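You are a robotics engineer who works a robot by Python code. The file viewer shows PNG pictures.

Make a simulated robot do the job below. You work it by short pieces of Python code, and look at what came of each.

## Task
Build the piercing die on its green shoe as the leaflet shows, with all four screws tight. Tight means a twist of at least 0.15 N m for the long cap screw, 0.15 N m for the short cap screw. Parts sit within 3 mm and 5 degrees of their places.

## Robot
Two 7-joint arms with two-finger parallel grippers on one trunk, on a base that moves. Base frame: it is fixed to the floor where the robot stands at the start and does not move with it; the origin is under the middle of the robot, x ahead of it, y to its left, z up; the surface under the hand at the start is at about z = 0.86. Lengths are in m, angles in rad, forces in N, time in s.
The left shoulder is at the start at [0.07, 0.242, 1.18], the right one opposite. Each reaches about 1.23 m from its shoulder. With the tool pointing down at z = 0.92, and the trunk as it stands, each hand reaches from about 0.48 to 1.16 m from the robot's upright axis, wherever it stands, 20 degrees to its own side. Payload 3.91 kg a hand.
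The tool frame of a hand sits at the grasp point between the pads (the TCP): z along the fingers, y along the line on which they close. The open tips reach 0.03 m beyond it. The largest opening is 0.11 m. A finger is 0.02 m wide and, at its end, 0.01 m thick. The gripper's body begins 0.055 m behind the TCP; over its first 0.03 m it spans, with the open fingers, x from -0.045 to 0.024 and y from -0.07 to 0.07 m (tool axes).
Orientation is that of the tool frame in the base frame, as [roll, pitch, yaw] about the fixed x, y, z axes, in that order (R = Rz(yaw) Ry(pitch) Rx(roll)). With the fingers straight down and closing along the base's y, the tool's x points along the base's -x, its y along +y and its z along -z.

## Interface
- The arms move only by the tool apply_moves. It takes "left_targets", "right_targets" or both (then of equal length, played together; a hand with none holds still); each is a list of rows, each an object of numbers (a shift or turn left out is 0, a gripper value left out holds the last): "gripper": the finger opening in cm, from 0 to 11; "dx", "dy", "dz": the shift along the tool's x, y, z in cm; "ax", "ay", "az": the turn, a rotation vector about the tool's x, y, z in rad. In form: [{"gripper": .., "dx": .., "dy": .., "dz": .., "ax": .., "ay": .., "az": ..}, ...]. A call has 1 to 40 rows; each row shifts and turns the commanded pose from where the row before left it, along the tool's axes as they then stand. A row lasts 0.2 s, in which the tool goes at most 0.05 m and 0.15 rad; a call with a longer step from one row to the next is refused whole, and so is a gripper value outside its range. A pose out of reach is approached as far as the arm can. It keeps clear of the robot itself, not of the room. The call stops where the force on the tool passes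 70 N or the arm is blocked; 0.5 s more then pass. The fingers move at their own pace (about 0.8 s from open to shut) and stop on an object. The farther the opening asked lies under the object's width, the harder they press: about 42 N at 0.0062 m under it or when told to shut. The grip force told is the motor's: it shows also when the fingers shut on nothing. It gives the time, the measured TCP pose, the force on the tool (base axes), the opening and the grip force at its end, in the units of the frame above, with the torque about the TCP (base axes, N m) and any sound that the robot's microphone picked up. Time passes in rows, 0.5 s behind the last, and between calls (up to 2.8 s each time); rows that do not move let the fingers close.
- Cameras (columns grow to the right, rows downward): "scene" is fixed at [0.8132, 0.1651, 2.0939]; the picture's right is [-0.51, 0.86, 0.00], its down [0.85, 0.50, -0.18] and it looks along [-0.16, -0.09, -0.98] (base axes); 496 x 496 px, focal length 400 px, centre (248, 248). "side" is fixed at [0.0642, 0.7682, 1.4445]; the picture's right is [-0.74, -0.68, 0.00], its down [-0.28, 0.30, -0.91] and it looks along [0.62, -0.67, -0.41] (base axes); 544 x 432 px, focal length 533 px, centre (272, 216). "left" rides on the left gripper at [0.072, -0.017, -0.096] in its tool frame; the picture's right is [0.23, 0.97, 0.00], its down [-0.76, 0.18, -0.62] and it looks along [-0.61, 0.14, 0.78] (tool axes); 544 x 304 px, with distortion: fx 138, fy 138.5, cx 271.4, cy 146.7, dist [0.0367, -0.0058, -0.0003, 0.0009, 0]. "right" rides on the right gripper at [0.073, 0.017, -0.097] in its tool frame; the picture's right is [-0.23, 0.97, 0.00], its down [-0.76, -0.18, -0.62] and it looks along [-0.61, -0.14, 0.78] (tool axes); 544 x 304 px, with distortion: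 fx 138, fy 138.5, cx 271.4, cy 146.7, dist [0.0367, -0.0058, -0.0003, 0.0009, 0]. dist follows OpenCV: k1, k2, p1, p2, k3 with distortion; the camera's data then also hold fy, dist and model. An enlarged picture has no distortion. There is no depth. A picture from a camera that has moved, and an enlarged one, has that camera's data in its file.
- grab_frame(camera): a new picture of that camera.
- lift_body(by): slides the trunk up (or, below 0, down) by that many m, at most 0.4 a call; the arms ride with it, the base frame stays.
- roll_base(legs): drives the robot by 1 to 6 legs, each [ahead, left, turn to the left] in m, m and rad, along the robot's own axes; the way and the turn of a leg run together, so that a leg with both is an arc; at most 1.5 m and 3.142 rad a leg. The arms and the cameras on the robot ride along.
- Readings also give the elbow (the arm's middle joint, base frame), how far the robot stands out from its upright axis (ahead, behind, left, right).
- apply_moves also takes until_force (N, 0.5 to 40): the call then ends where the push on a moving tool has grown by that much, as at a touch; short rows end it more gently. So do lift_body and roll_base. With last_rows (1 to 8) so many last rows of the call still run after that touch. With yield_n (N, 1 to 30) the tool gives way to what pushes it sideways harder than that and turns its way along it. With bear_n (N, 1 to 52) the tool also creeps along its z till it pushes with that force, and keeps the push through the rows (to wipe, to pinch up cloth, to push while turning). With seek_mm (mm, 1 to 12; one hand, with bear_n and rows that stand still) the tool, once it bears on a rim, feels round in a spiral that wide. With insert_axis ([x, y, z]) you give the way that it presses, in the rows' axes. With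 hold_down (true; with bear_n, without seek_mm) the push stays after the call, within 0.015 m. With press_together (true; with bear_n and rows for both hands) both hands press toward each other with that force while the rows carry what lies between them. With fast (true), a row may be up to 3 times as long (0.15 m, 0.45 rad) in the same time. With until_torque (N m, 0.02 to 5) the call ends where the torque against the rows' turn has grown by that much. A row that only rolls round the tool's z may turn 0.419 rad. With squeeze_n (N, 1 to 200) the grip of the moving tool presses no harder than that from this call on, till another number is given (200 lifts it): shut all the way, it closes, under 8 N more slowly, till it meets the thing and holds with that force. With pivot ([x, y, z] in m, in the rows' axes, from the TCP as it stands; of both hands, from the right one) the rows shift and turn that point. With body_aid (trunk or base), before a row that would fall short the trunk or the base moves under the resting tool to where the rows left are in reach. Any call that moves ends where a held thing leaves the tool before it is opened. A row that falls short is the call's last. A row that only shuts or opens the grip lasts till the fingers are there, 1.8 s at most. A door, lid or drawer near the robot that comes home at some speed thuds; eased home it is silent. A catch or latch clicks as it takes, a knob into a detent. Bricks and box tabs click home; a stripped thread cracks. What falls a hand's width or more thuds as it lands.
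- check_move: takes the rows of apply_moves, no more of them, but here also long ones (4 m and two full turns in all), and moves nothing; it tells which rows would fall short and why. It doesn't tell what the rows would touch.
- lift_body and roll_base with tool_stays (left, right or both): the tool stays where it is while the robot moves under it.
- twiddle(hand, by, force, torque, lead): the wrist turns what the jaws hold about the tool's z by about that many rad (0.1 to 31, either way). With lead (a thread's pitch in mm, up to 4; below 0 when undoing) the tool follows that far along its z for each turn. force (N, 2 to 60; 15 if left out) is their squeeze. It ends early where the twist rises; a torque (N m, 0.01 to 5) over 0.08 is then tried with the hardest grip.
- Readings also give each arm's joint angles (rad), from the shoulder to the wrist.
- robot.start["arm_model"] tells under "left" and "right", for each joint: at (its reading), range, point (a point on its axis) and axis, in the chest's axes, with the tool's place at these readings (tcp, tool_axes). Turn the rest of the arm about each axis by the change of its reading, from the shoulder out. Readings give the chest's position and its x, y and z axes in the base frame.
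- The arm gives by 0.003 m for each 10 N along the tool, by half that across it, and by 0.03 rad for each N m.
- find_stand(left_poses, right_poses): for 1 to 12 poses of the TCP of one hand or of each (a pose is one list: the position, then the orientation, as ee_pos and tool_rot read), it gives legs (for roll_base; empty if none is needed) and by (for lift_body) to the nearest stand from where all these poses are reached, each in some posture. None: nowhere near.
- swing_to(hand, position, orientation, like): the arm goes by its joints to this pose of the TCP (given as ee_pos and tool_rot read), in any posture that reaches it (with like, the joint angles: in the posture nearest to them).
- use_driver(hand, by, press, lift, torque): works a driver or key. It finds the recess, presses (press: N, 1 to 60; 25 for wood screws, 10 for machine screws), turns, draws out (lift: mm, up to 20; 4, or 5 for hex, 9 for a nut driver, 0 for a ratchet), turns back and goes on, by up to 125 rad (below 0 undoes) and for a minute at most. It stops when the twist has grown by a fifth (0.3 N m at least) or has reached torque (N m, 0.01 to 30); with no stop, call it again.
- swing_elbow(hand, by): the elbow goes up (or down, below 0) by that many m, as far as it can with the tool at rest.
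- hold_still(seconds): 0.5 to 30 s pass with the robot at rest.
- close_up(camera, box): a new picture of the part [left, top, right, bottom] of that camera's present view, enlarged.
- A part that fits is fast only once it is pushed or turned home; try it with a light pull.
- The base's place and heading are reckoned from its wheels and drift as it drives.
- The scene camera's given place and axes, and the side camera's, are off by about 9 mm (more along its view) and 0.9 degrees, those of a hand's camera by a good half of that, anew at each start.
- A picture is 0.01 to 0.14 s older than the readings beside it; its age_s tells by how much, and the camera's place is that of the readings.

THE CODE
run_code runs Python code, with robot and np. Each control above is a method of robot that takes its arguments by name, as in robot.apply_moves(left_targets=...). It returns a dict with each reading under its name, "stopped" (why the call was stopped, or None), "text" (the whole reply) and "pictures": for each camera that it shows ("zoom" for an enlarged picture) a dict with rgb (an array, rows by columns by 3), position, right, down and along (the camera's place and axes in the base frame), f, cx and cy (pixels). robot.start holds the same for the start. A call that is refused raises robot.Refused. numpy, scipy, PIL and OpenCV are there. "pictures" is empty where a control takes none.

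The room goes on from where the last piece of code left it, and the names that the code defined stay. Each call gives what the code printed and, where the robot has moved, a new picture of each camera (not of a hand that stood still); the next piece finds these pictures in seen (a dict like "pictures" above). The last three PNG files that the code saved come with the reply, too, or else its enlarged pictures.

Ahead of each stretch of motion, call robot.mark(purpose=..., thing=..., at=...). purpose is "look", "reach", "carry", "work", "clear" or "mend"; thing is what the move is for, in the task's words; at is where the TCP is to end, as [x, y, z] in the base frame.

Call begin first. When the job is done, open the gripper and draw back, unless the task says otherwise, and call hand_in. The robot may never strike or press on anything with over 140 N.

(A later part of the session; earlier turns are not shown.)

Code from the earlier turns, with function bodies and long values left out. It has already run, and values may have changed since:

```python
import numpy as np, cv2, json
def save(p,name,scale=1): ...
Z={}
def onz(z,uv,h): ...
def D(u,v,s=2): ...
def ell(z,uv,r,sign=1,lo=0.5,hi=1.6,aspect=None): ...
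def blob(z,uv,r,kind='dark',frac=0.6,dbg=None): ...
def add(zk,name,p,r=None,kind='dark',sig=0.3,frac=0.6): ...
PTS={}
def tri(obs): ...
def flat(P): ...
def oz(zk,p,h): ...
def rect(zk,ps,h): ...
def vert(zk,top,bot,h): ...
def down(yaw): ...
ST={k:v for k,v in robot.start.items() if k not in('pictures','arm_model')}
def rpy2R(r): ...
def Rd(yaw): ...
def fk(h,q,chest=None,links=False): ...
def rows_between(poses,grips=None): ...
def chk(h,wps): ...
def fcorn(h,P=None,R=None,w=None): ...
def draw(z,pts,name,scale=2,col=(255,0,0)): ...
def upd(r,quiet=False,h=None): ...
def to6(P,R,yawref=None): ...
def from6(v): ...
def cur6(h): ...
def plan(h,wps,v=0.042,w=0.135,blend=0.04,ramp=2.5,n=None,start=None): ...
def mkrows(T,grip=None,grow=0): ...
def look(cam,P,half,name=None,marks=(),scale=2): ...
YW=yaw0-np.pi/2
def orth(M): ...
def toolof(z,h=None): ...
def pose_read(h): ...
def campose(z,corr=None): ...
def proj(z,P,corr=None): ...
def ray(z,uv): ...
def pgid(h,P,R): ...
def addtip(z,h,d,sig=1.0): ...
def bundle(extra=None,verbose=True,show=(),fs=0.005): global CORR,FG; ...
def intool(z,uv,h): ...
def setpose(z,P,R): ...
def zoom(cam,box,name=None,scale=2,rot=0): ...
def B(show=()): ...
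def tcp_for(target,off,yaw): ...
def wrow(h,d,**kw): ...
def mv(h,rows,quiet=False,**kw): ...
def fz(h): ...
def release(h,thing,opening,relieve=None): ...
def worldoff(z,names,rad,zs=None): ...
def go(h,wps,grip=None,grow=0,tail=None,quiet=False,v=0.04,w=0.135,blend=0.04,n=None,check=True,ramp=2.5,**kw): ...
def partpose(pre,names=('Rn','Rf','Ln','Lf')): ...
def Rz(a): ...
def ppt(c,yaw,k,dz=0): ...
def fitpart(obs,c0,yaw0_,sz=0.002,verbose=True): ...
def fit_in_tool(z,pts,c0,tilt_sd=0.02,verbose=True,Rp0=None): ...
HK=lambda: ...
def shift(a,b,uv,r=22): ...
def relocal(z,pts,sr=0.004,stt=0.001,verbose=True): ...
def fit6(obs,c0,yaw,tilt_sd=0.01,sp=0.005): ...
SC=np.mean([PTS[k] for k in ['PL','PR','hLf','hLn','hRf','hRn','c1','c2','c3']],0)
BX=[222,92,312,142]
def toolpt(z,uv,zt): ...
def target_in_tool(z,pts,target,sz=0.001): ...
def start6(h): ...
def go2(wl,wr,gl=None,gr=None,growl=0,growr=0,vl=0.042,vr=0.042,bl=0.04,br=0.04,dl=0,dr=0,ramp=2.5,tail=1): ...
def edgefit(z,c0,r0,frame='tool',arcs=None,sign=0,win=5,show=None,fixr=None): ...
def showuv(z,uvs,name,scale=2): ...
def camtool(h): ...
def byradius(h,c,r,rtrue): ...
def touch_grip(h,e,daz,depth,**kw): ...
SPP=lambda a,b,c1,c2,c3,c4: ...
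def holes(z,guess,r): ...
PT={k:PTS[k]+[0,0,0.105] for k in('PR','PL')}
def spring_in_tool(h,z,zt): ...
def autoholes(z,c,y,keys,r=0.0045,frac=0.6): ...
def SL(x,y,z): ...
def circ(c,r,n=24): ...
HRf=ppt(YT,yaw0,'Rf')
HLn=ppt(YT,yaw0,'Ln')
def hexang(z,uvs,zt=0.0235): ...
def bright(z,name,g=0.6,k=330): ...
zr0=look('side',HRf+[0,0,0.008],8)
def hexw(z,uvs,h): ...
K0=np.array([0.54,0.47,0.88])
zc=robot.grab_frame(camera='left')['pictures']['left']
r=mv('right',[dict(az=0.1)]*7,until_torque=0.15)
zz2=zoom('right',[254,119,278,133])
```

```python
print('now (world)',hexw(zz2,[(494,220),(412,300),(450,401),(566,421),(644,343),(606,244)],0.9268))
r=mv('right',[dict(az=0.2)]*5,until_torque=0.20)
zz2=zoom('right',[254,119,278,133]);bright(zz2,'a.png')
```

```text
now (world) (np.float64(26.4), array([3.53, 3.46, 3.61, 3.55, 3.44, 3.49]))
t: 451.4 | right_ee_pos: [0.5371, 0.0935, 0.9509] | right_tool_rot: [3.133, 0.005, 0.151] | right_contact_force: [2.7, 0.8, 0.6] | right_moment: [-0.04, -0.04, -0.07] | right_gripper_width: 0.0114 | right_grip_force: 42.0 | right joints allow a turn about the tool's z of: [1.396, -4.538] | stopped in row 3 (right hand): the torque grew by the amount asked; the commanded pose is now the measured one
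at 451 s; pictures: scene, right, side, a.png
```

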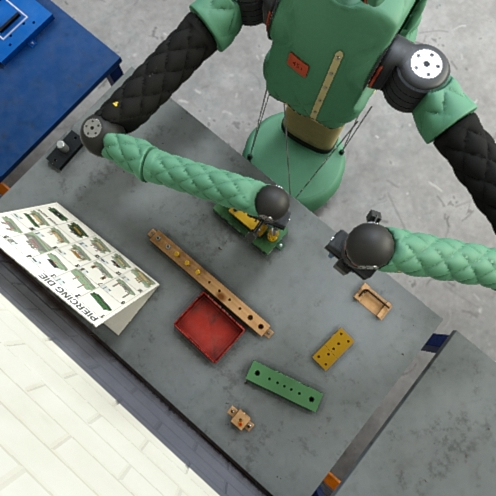

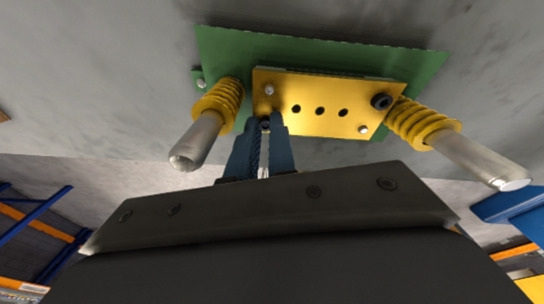

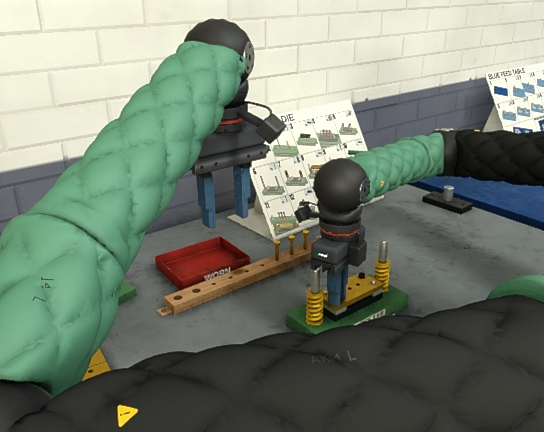

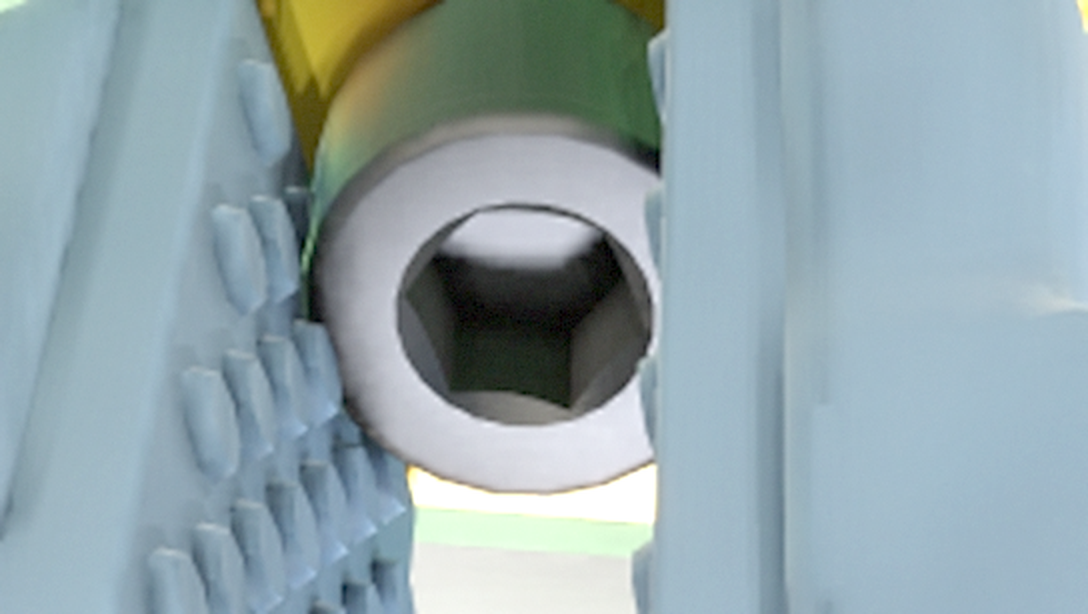

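```python
print('now (world)',hexw(zz2,[(481,209),(403,295),(451,392),(571,408),(646,322),(604,231)],0.9268))
print('in tool',hexang(zz2,[(481,209),(403,295),(451,392),(571,408),(646,322),(604,231)]))
zl1=look('left',HLn+[0,0,0.008],10);bright(zl1,'b.png')
```

```text
now (world) (np.float64(16.4), array([3.57, 3.6 , 3.6 , 3.57, 3.52, 3.51]))
in tool (np.float64(-7.89656494615372), array([3.54, 3.58, 3.59, 3.53, 3.5 , 3.49]))
at 451 s; pictures: b.png
```

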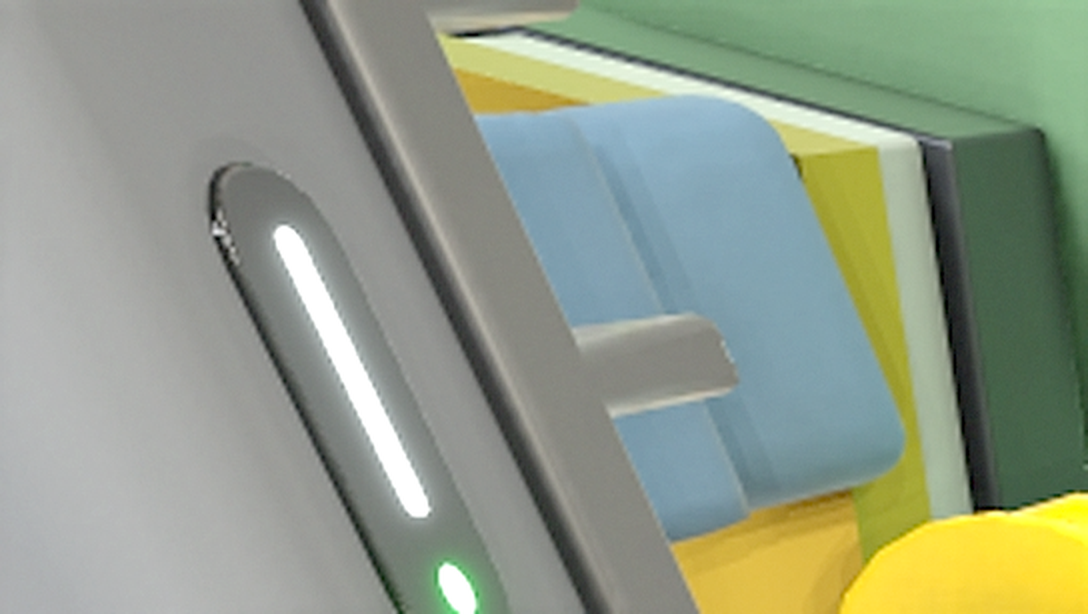

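```python
r=mv('right',[dict(az=a) for a in (0.15,0.3,0.35,0.35)])
zz2=zoom('right',[254,119,278,133]);bright(zz2,'a.png')
```

```text
t: 452.6 | right_ee_pos: [0.5375, 0.0935, 0.951] | right_tool_rot: [3.135, 0.0, -0.995] | right_contact_force: [2.6, 0.6, 1.4] | right_moment: [-0.03, 0.01, 0.1] | right_gripper_width: 0.0117 | right_grip_force: 41.8 | right joints allow a turn about the tool's z of: [0.349, -5.585]
at 453 s; pictures: scene, right, side, a.png
```

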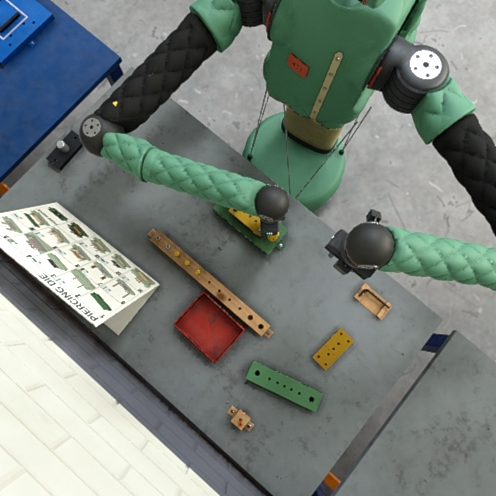

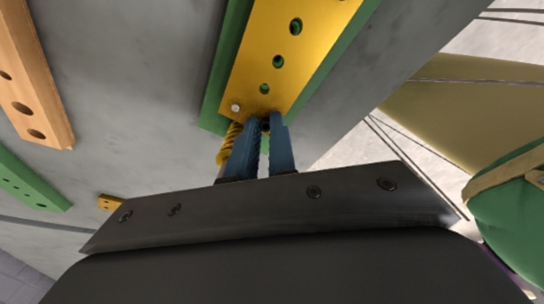

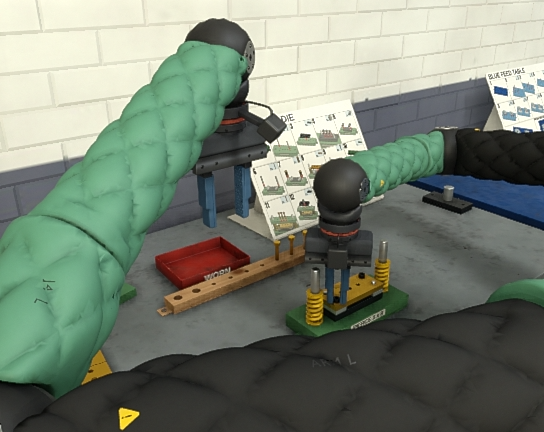

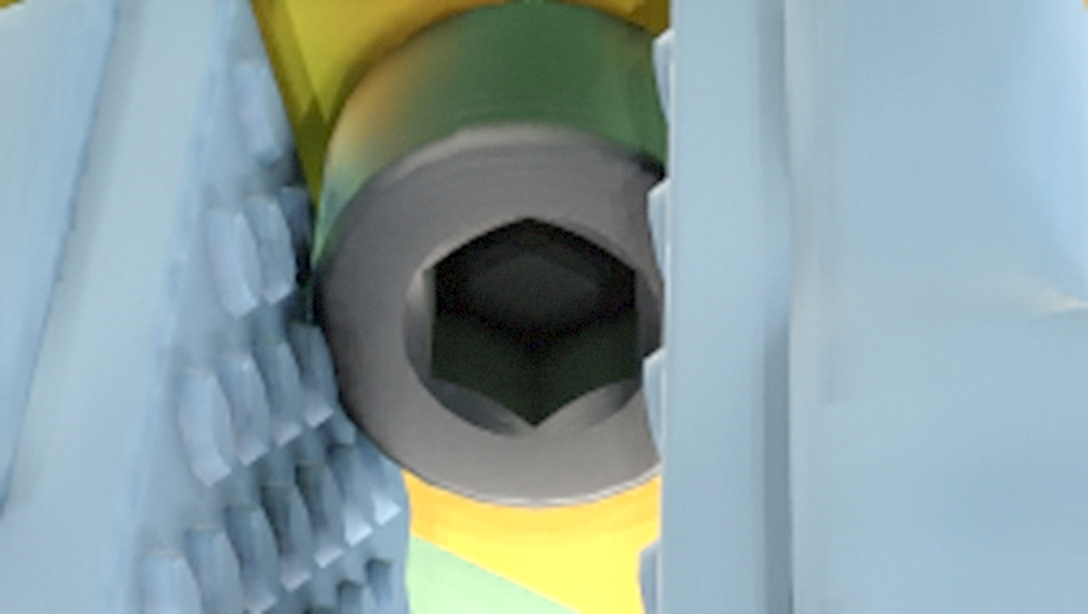

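```python
U=[(533,217),(434,268),(431,376),(534,428),(637,379),(636,270)]
print('now (world)',hexw(zz2,U,0.9268),'in tool',hexang(zz2,U))
```

```text
now (world) (np.float64(-11.2), array([3.55, 3.42, 3.56, 3.57, 3.53, 3.5 ])) in tool (np.float64(14.051499392103585), array([3.53, 3.39, 3.55, 3.56, 3.5 , 3.48]))
at 453 s; pictures: none, as the robot has not moved
```

```python
back=[dict(gripper=2.0)]+[dict(az=-a) for a in (0.2,0.41,0.41,0.41,0.41,0.41,0.3)]+[dict(az=-0.1,gripper=1.6),dict(gripper=0)]
fwd=[dict(az=a) for a in (0.15,0.3,0.38,0.38,0.38,0.38,0.38,0.3)]
r=mv('right',back+fwd)
zz2=zoom('right',[254,119,278,133]);bright(zz2,'a.png')
```

```text
t: 457.6 | right_ee_pos: [0.5376, 0.0933, 0.9512] | right_tool_rot: [3.135, 0.002, -0.996] | right_contact_force: [2.2, 0.8, 0.4] | right_moment: [0.04, 0.0, 0.07] | right_gripper_width: 0.0116 | right_grip_force: 41.9 | right joints allow a turn about the tool's z of: [0.349, -5.585]
at 458 s; pictures: scene, side, a.png
```

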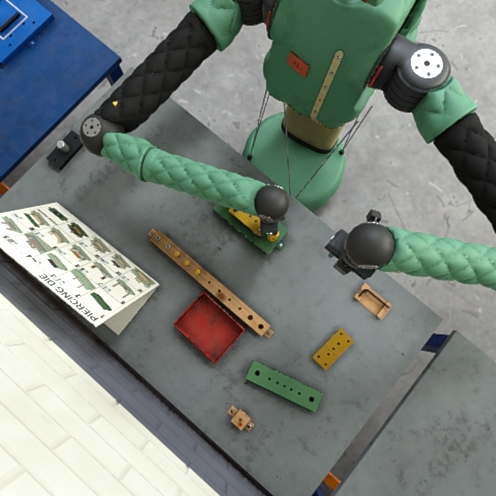

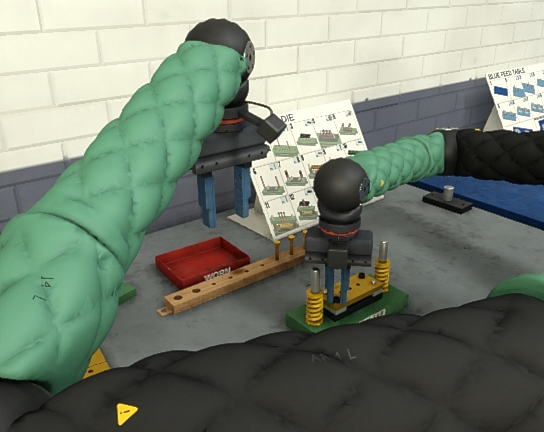

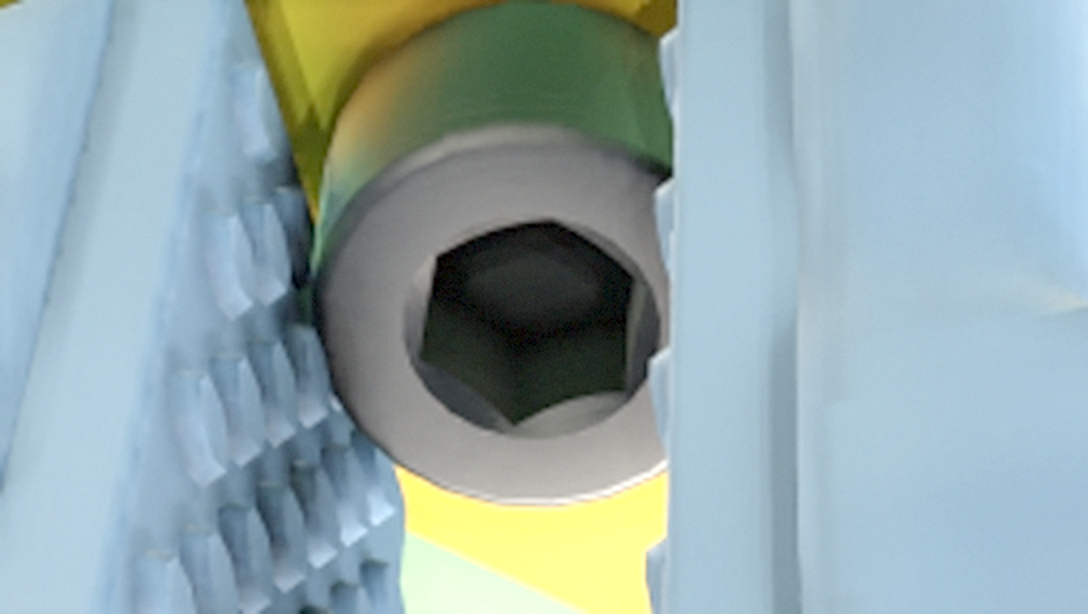

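```python
U=[(553,219),(439,255),(421,362),(514,426),(626,392),(642,283)]
print('now (world)',hexw(zz2,U,0.9268),'in tool',hexang(zz2,U))
zs=look('side',HLn+[0,0,0.005],14,'b.png',marks=circ(HLn+[0,0,0.008],0.0065,16)+circ(HLn,0.0065,16))
zr1=look('side',HRf+[0,0,0.008],8);bright(zr1,'c.png')
```

```text
now (world) (np.float64(-19.9), array([3.55, 3.51, 3.57, 3.58, 3.58, 3.5 ])) in tool (np.float64(22.67749875689225), array([3.52, 3.48, 3.54, 3.55, 3.54, 3.48]))
at 458 s; pictures: b.png, c.png
```

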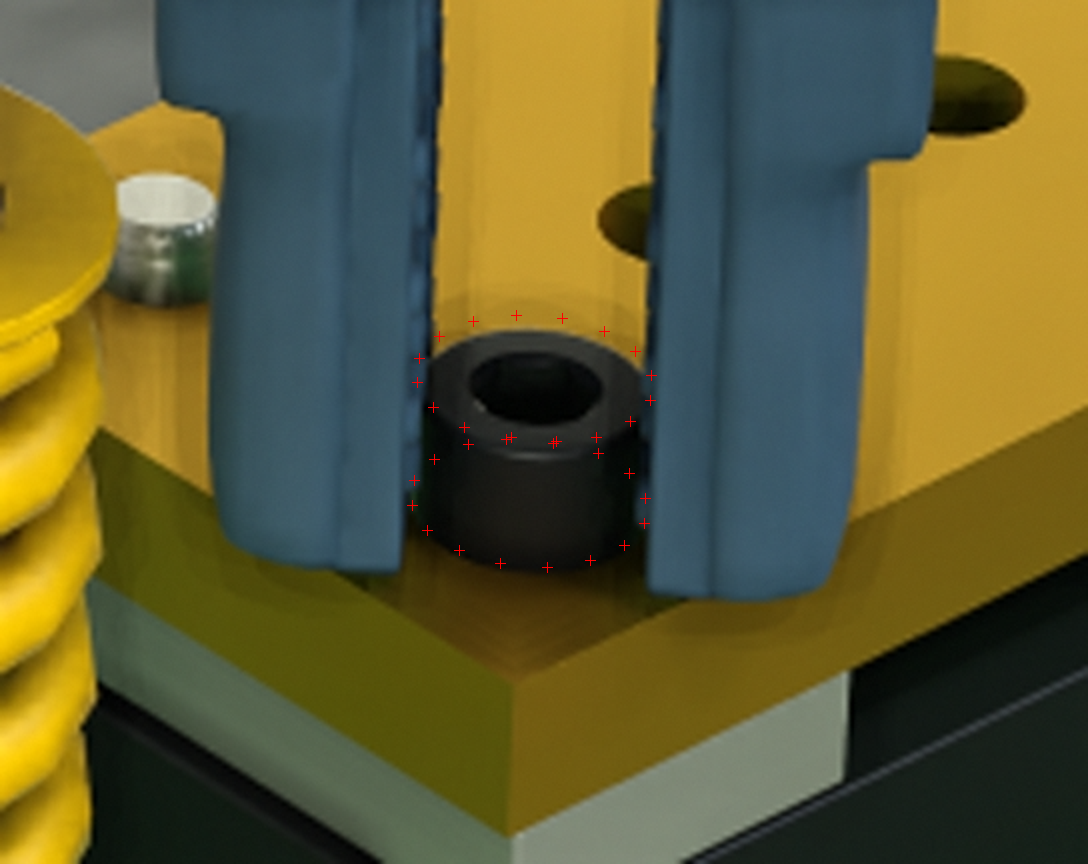

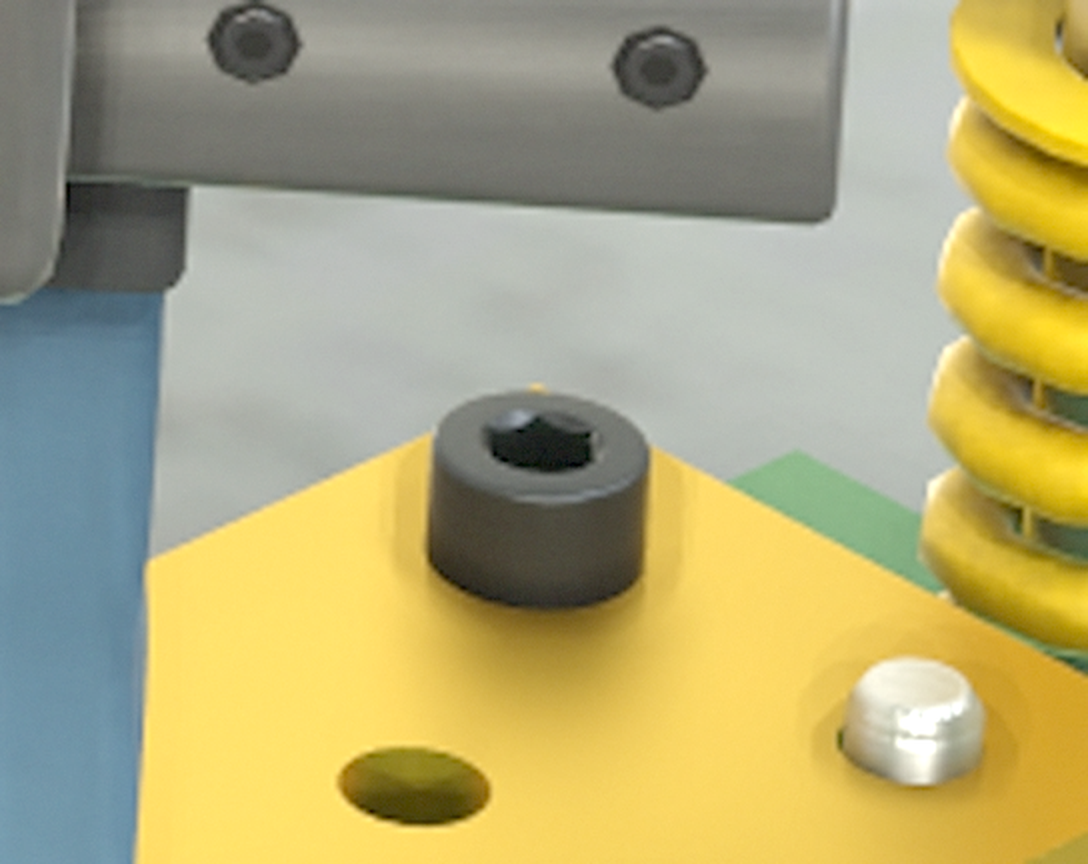

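```python
release('right','long cap screw',2.1,relieve=0)
robot.mark(purpose='reach',thing='long cap screw',at=[float(HRf[0]),float(HRf[1]),0.9515])
s=cur6('right');print(s)
y0=s[3];y1=YW+0.3
assert -4.3<y0<-4.0
r=go('right',[[s[0],s[1],0.972,y0+0.3],[HRf[0],HRf[1],0.972,y1-0.3],[HRf[0],HRf[1],0.9518,y1]],v=0.02,w=0.145,blend=[0.008,0.008],ramp=2,tail=[{}])
z1=zoom('right',BX,'a.png')
zs=look('side',HRf+[0,0,0.005],14,'b.png',marks=list(fcorn('right').values()))
```

```text
[ 0.5376  0.0919  0.9502  2.1436  0.0096 -0.001 ]
Traceback (most recent call last):
  File "code142", line 5, in <module>
    assert -4.3<y0<-4.0
           ^^^^^^^^^^^^
AssertionError
at 459 s; pictures: scene, right, side
```

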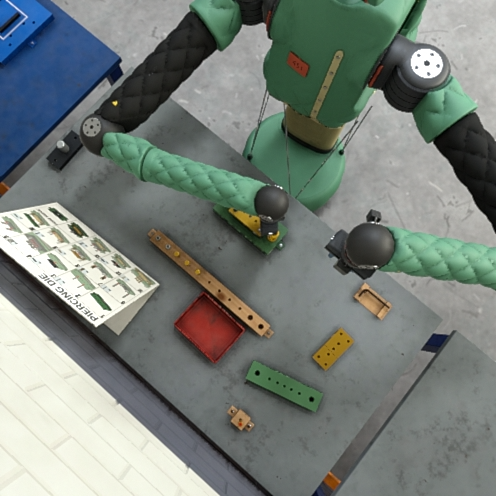

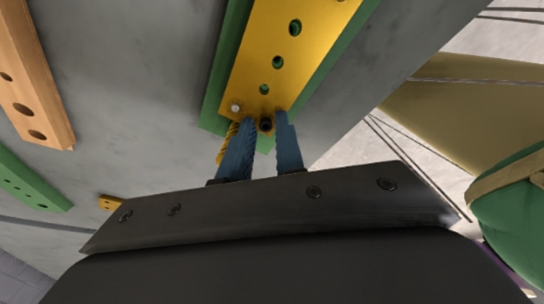

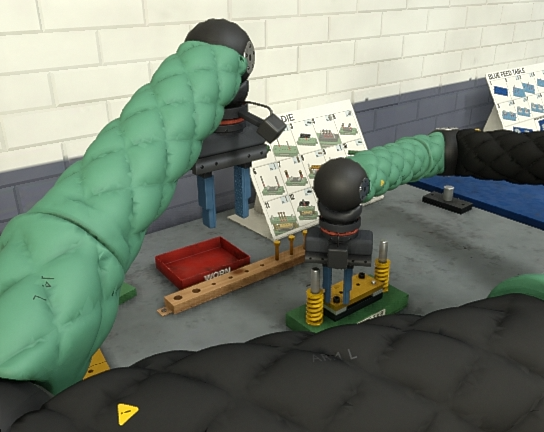

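```python
y0=s[3];y1=YW+0.3+2*np.pi
r=go('right',[[s[0],s[1],0.972,y0+0.3],[HRf[0],HRf[1],0.972,y1-0.3],[HRf[0],HRf[1],0.9518,y1]],v=0.02,w=0.145,blend=[0.008,0.008],ramp=2,tail=[{}])
z1=zoom('right',BX,'a.png')
zs=look('side',HRf+[0,0,0.005],14,'b.png',marks=list(fcorn('right').values()))
```

```text
t: 463.2 | right_ee_pos: [0.5511, -0.0039, 0.9538] | right_tool_rot: [-3.139, 0.003, 1.708] | right_contact_force: [0.3, 0.4, -0.4] | right_moment: [0.03, -0.06, 0.0] | right_gripper_width: 0.0208 | right_grip_force: 0.1 | right joints allow a turn about the tool's z of: [3.142, -2.793]
  rows 22 err [    0.5     2.6     2.  -6277.2    -2.6    -3. ]
at 463 s; pictures: scene, right, side, a.png, b.png
```

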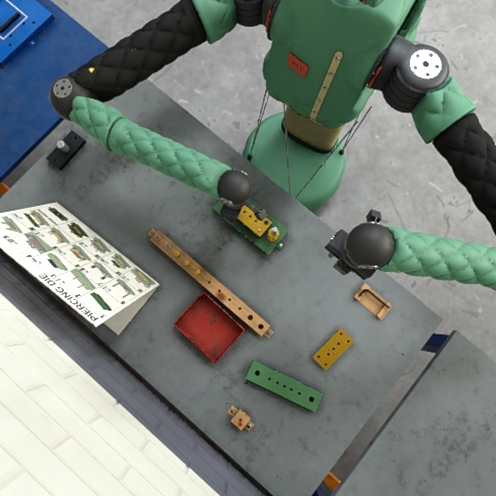

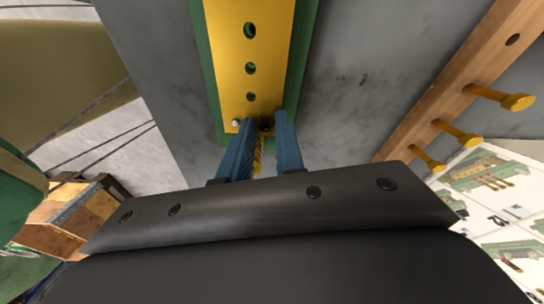

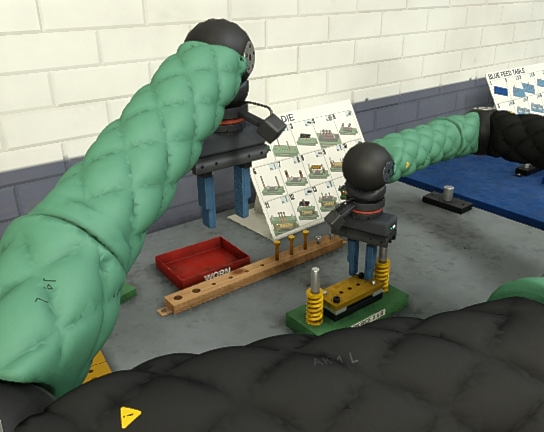

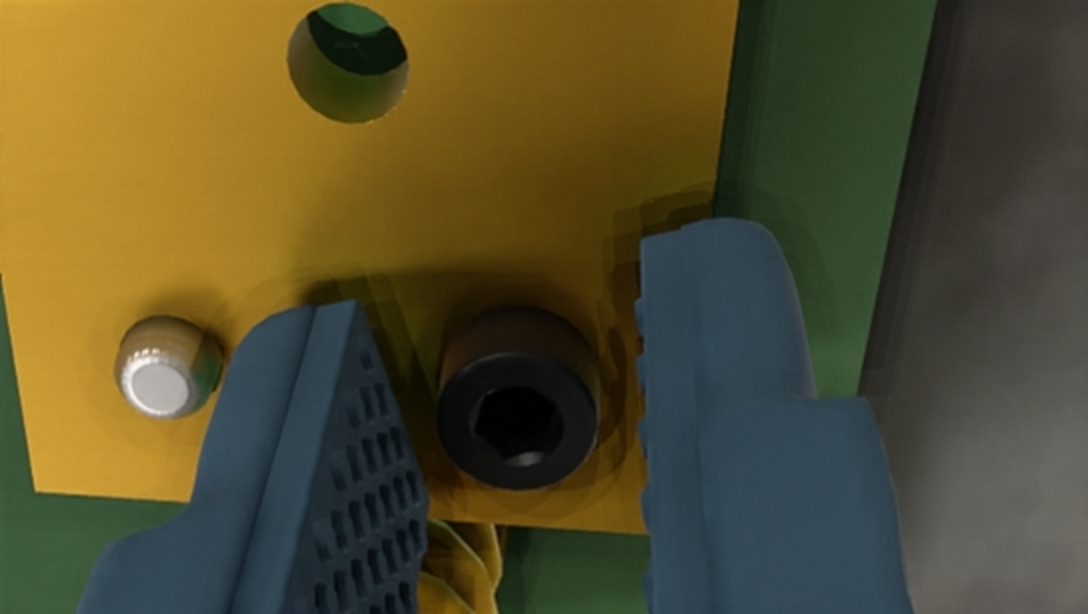

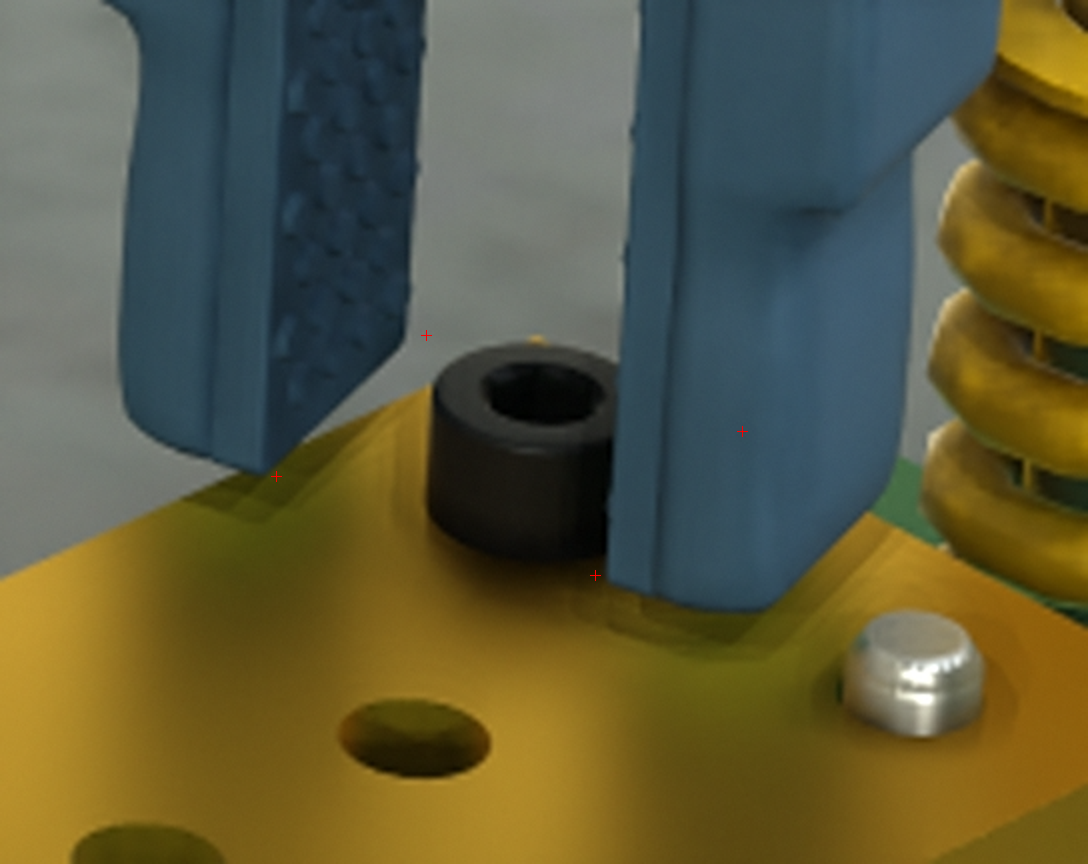

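```python
zz0=zoom('right',[254,119,278,133]);bright(zz0,'c.png')
e=toolpt(z1,D(518,421),0.0265);print(e*1000)
robot.mark(purpose='work',thing='long cap screw',at=[float(HRf[0]),float(HRf[1]),0.951])
r=mv('right',[dict(dx=e[0]*100,dy=(e[1]+0.0003)*100,dz=0.22,gripper=1.8),{},dict(gripper=0)])
y_a=cur6('right')[3]
r=mv('right',[dict(az=0.2)]*12,until_torque=0.2)
left=ST["right joints allow a turn about the tool's z of"][0]-0.25
if left>0.6:
    n=int(np.ceil(left/0.36));w=np.ones(n+1);w[0]=0.4;w[-1]=0.7;w=w/w.sum()*left
    r=mv('right',[dict(az=float(a)) for a in w])
zz2=zoom('right',[254,119,278,133]);bright(zz2,'a.png')
zr2=look('side',HRf+[0,0,0.008],8);bright(zr2,'b.png')
print(cur6('right')[3]-y_a)
```

```text
[-1.3846 -1.2758 26.5   ]
t: 464.8 | right_ee_pos: [0.5506, -0.0057, 0.9504] | right_tool_rot: [-3.137, 0.005, 1.708] | right_contact_force: [-3.8, 0.9, 1.8] | right_mean force: [-0.99, -0.22, 0.7] | right_moment: [0.01, -0.06, 0.1] | right_gripper_width: 0.0121 | right_grip_force: 42.2 | right joints allow a turn about the tool's z of: [3.142, -2.793]
t: 469.2 | right_ee_pos: [0.5509, -0.0048, 0.9504] | right_tool_rot: [-3.138, 0.001, -0.466] | right_contact_force: [-1.0, -1.0, 1.6] | right_moment: [0.08, 0.02, -0.04] | right_gripper_width: 0.0118 | right_grip_force: 42.2 | right joints allow a turn about the tool's z of: [0.873, -5.061] | stopped in row 12 (right hand): the torque grew by the amount asked; the commanded pose is now the measured one
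t: 470.2 | right_ee_pos: [0.5488, -0.0051, 0.9494] | right_tool_rot: [-3.133, 0.008, -1.083] | right_contact_force: [5.3, 5.9, 0.9] | right_moment: [0.11, -0.1, 0.09] | right_gripper_width: 0.0115 | right_grip_force: 42.2 | right joints allow a turn about the tool's z of: [0.349, -5.585]
3.4921853071795863
at 470 s; pictures: scene, right, side, c.png, a.png, b.png
```

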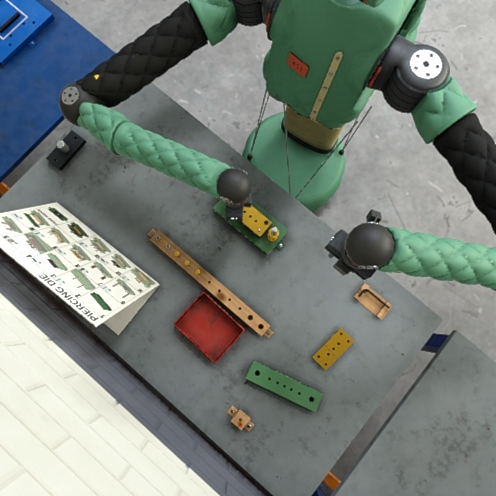

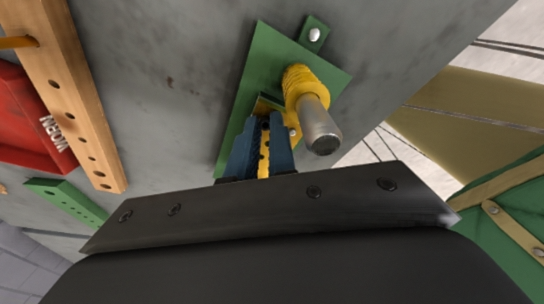

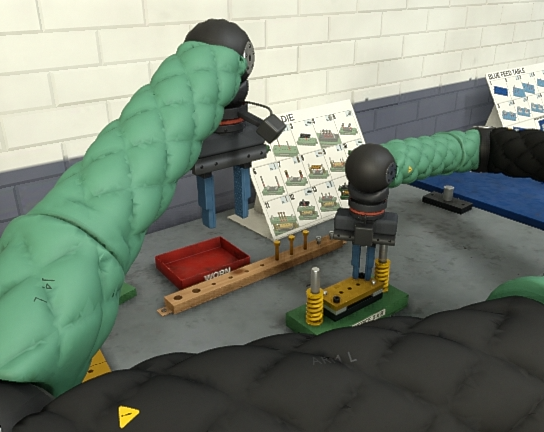

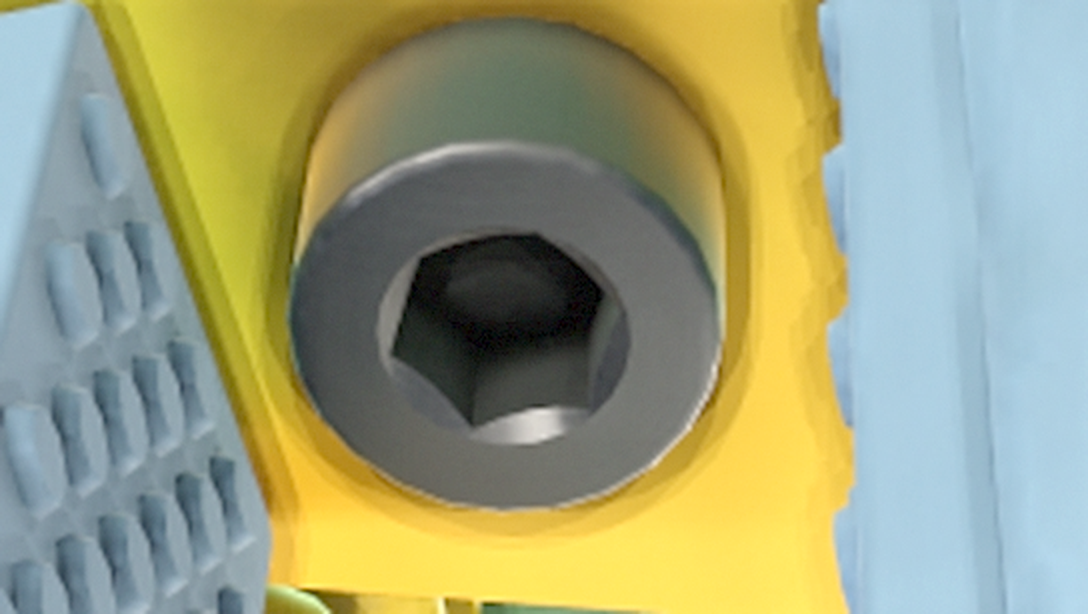

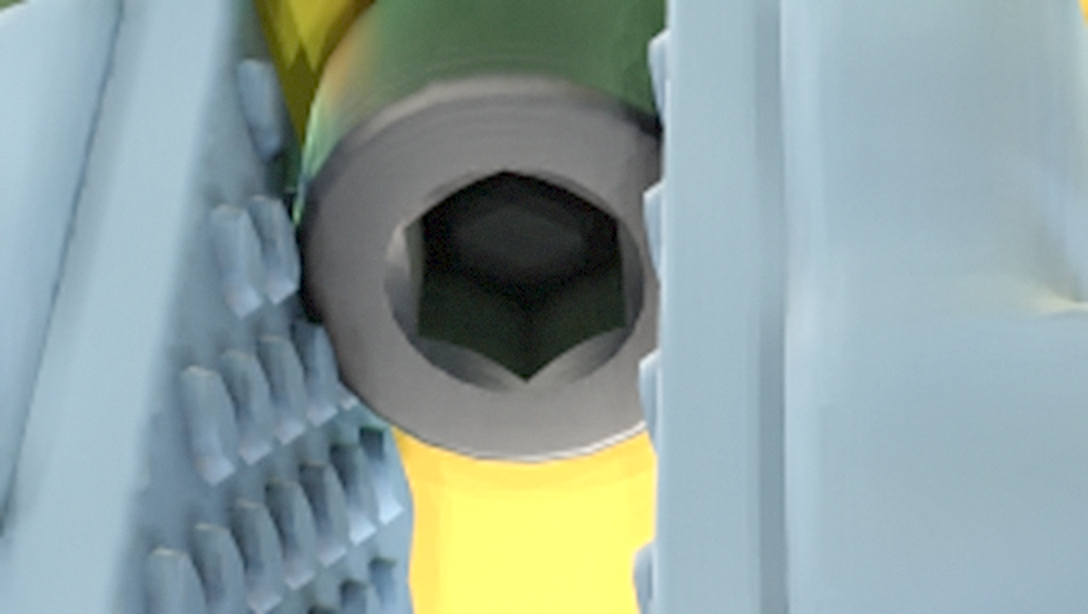

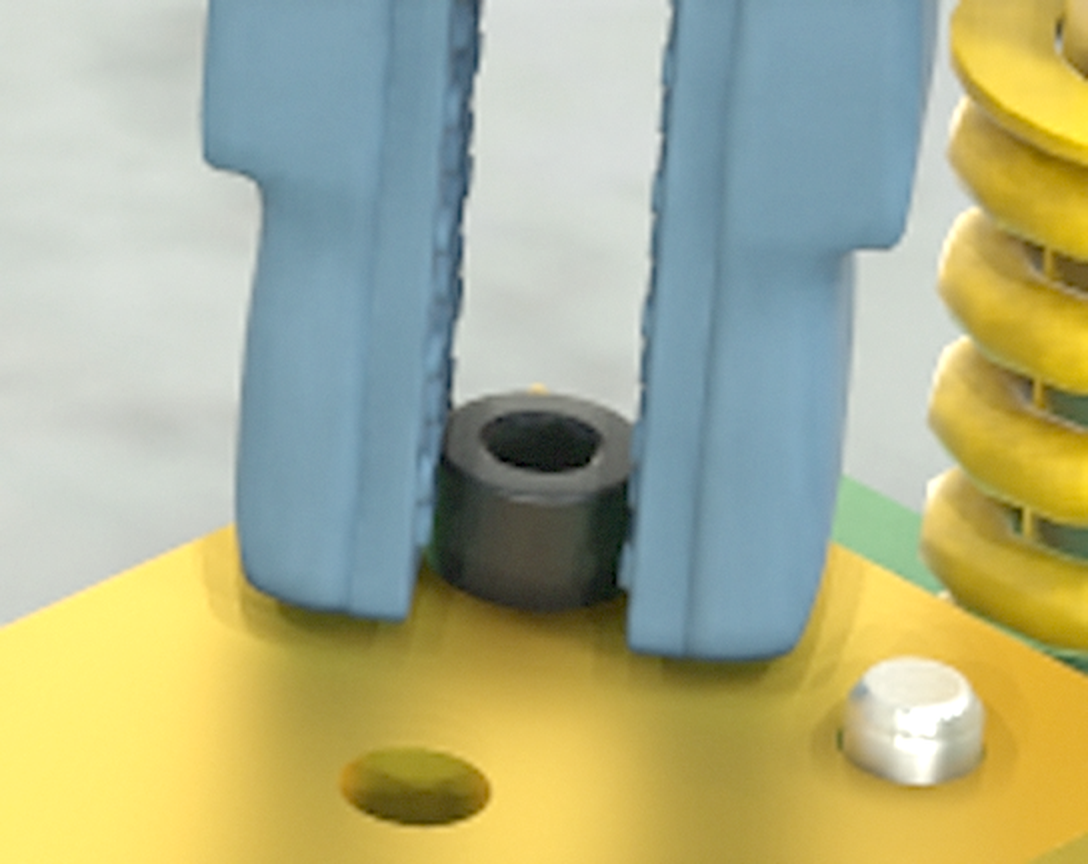

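```python
print('before',hexw(zz0,[(534,232),(421,258),(391,357),(472,430),(589,409),(617,305)],0.9268))
print('after',hexw(zz2,[(505,168),(407,227),(417,335),(526,381),(624,325),(615,214)],0.9268))
def topedge(z,x0,x1,y0,y1):
    g=z['rgb'].astype(float).mean(2)[y0:y1,x0:x1].mean(1);d=-np.diff(g);i=d.argmax();w=np.clip(d[i-3:i+4],0,None);return y0+1+(np.arange(i-3,i+4)*w).sum()/w.sum()
for z_ in (zr0,zr1,zr2): print([round(topedge(z_,x,x+6,188,208),2) for x in (244,252,280,288)])
print('px per mm',np.linalg.norm(proj(zr2,HRf+[0,0,0.001])-proj(zr2,HRf)))
```

```text
before (np.float64(8.7), array([3.59, 3.5 , 3.54, 3.61, 3.67, 3.54]))
after (np.float64(-11.5), array([3.5 , 3.43, 3.52, 3.53, 3.47, 3.52]))
[np.float64(197.35), np.float64(196.23), np.float64(197.47), np.float64(199.46)]
[np.float64(197.42), np.float64(196.04), np.float64(197.44), np.float64(199.6)]
[np.float64(197.37), np.float64(196.57), np.float64(197.49), np.float64(199.77)]
px per mm 7.268830693896943
at 470 s; pictures: none, as the robot has not moved
```

```python
T0=np.array([0.921,0.380,0.8755])
za=look('scene',T0,46,'a.png',marks=[ppt(T0,0.095,k) for k in ['PR','PL','SR','SL','1','2','3']])
zb=look('left',T0,45,'b.png',marks=[ppt(T0,0.095,k) for k in ['PR','PL','SR','SL','1','2','3']])
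draw(Z['d7'],[ppt(T0,0.095,k) for k in ['PR','PL','SR','SL','1','2','3']],'c.png',2)
```

```text
at 470 s; pictures: a.png, b.png, c.png
```

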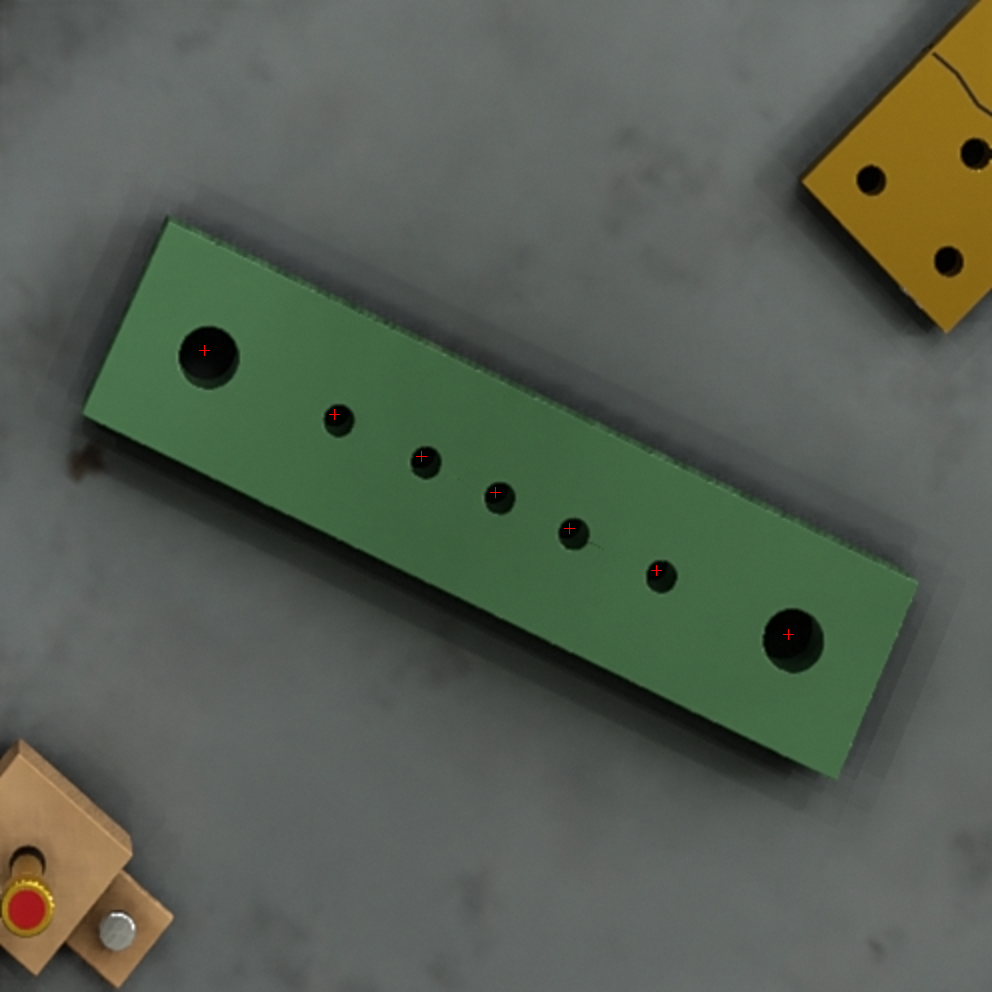

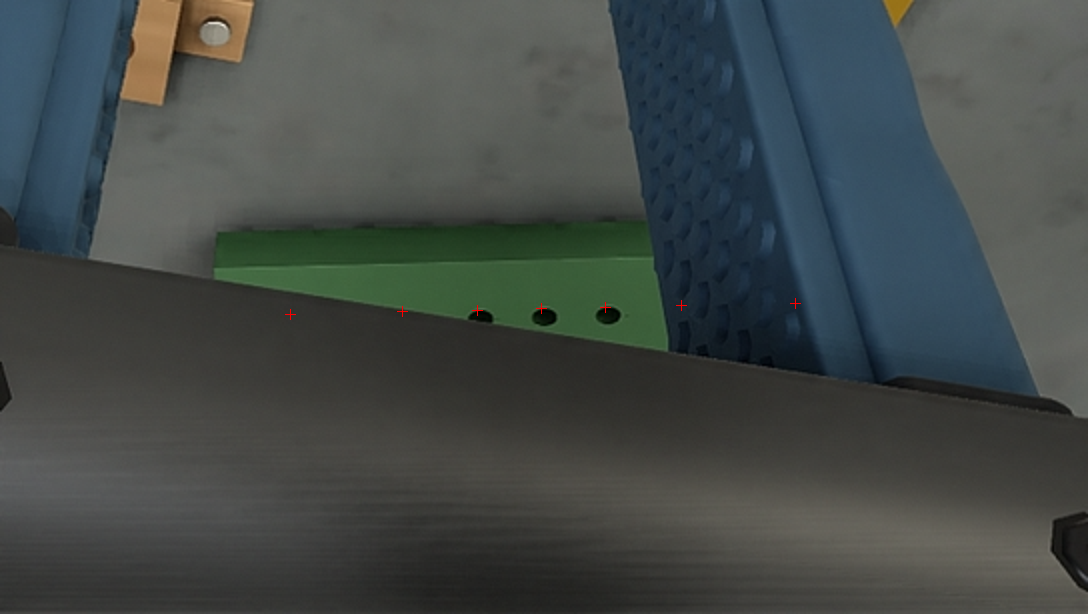

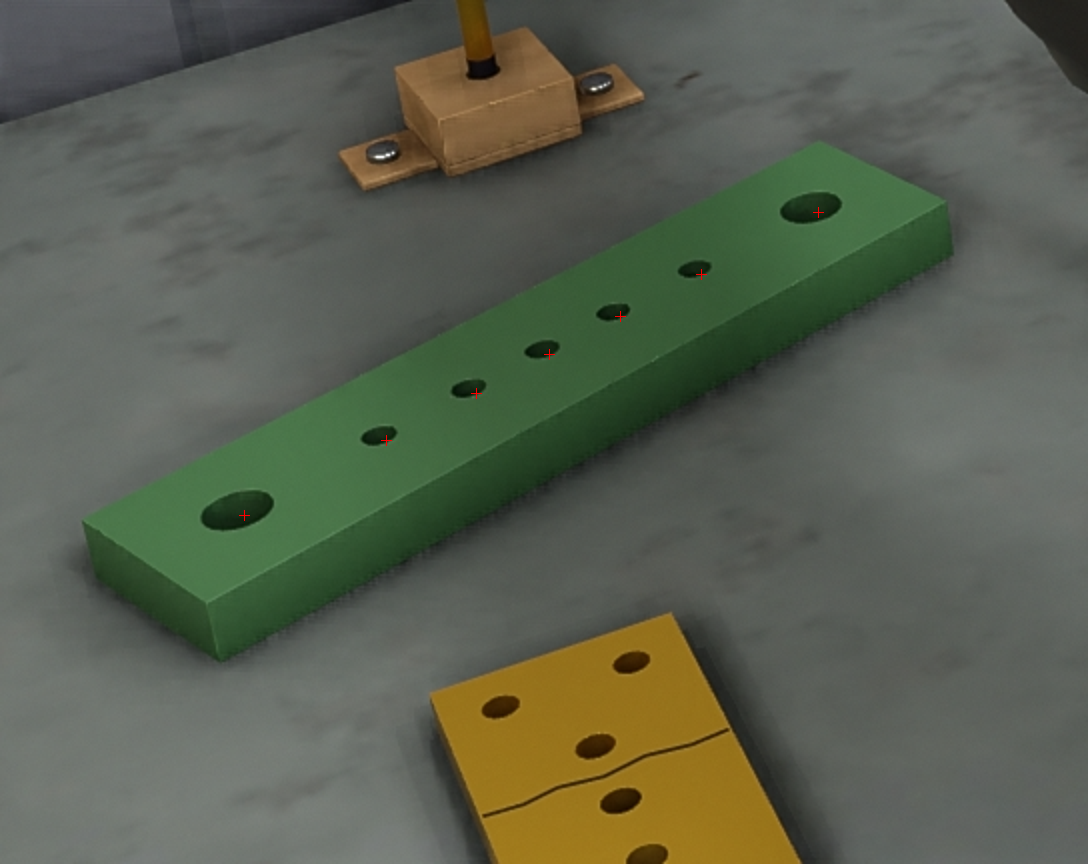

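```python
KS=['PR','SR','1','2','3','SL','PL']
ua=holes(za,[(209,357),(339,420),(426,462),(500,498),(574,534),(661,576),(793,640)],[16,8,8,8,8,8,16])
ud=holes(Z['d7'],[(811,207),(695,269),(613,312),(542,349),(469,388),(379,436),(237,510)],[16,9,9,9,9,9,18])
x=fit6([(za,dict(zip(KS,ua))),(Z['d7'],dict(zip(KS,ud)))],T0,0.095,tilt_sd=0.001)
TS=x[:3].copy();ty=x[3]
for u in [(170,218),(83,412),(837,778),(918,582)]: print(np.round(Rz(ty).T@(onz(za,D(*u),TS[2])-TS)*1000,1))
c0=onz(Z['d7'],D(207,601),TS[2]);
for h in (0.014,0.016,0.018): print(h,proj(Z['d7'],c0-[0,0,h])*2)
for k,u,r_ in zip(KS,ua,[16,8,8,8,8,8,16]):
    cc,ax,an=blob(za,D(*u),r_,frac=0.6);print(k,np.round(ax/np.linalg.norm(proj(za,ppt(TS,ty,k)+[0.001,0,0])-proj(za,ppt(TS,ty,k))),2))
print(cur6('left'),ST['left_joint angles'])
```

```text
fit6 [0.9215 0.3815 0.8775 0.0969 0.0001 0.    ] sd [0.1 0.1 0.1 1.5 0.9 1. ] res [0.5 0.3 0.1 0.1 0.  0.2 0.4 0.3 0.  0.1 0.1 0.1 0.3 0.4]
[ -28.8 -111.8   -0. ]
[  27.3 -111.7   -0. ]
[ 27.3 111.5  -0. ]
[-27.9 111.3  -0. ]
0.014 [218.2337 648.8591]
0.016 [219.8272 655.6478]
0.018 [221.4179 662.4245]
PR [15.93 16.66]
SR [8.14 8.72]
1 [8.14 8.71]
2 [8.14 8.64]
3 [8.18 8.58]
SL [8.21 8.74]
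PL [15.87 16.93]
[ 0.5782  0.3095  1.1687 -0.1686 -0.0026 -0.003 ] [1.581, 1.122, -1.152, 2.21, 1.829, -1.904, 0.963]
at 470 s; pictures: none, as the robot has not moved
```

```python
release('right','long cap screw',2.1,relieve=0)
s=cur6('right');sl=cur6('left');print(s,sl)
y0=s[3];y1=YW+(2*np.pi if y0>0 else 0)
U1=PTS['pu1'].copy();YA=ty+np.pi/2
wr=[[s[0]+0.001,s[1]+0.002,0.985,y0+0.25],[0.66,-0.03,1.0,y0+1.4],[U1[0]-0.015,U1[1],0.985,y1-0.15],[U1[0],U1[1],0.9625,y1]]
wl=[[0.78,0.36,1.09,0.8],[TS[0]-0.01,TS[1],0.975,YA-0.1],[TS[0],TS[1],0.917,YA]]
robot.mark(purpose='reach',thing='green top shoe',at=[float(TS[0]),float(TS[1]),0.8905])
r=go2(wl,wr,gl=7.2,gr=2.8,growl=6,growr=10,vl=0.032,vr=0.03,bl=0.06,br=[0.02,0.05,0.02],tail=1)
z1=zoom('left',[150,20,400,160],'a.png')
zs=look('side',SC+[0,0,0.07],55,'b.png',marks=[PT['PL'],PT['PR']])
zc=look('scene',SC+[0,0,0.07],45,'c.png',marks=[PT['PL'],PT['PR']])
```

```text
[ 0.5481 -0.0066  0.9501  2.0556 -0.0006 -0.007 ] [ 0.578   0.3091  1.1689 -0.1686 -0.0026 -0.003 ]
t: 475.8 | left_ee_pos: [0.9225, 0.3823, 0.918] | left_tool_rot: [-3.136, -0.005, -1.479] | left_contact_force: [-0.2, 0.0, 0.9] | left_moment: [0.03, 0.01, 0.0] | left_gripper_width: 0.0715 | left_grip_force: 0.2 | right_ee_pos: [0.7542, -0.0848, 0.9636] | right_tool_rot: [3.14, 0.004, 1.401] | right_contact_force: [0.2, 0.0, -0.4] | right_moment: [0.01, 0.0, -0.01] | right_gripper_width: 0.0284 | right_grip_force: 0.1 | left joints allow a turn about the tool's z of: [5.061, -0.698] | right joints allow a turn about the tool's z of: [3.316, -2.618]
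  rows 22 errL [ 1.   0.8  1.  -5.1 -5.6  5. ] errR [   -0.1     1.7     1.1 -6284.2     1.6    -4. ]
at 476 s; pictures: scene, right, left, side, a.png, b.png, c.png
```

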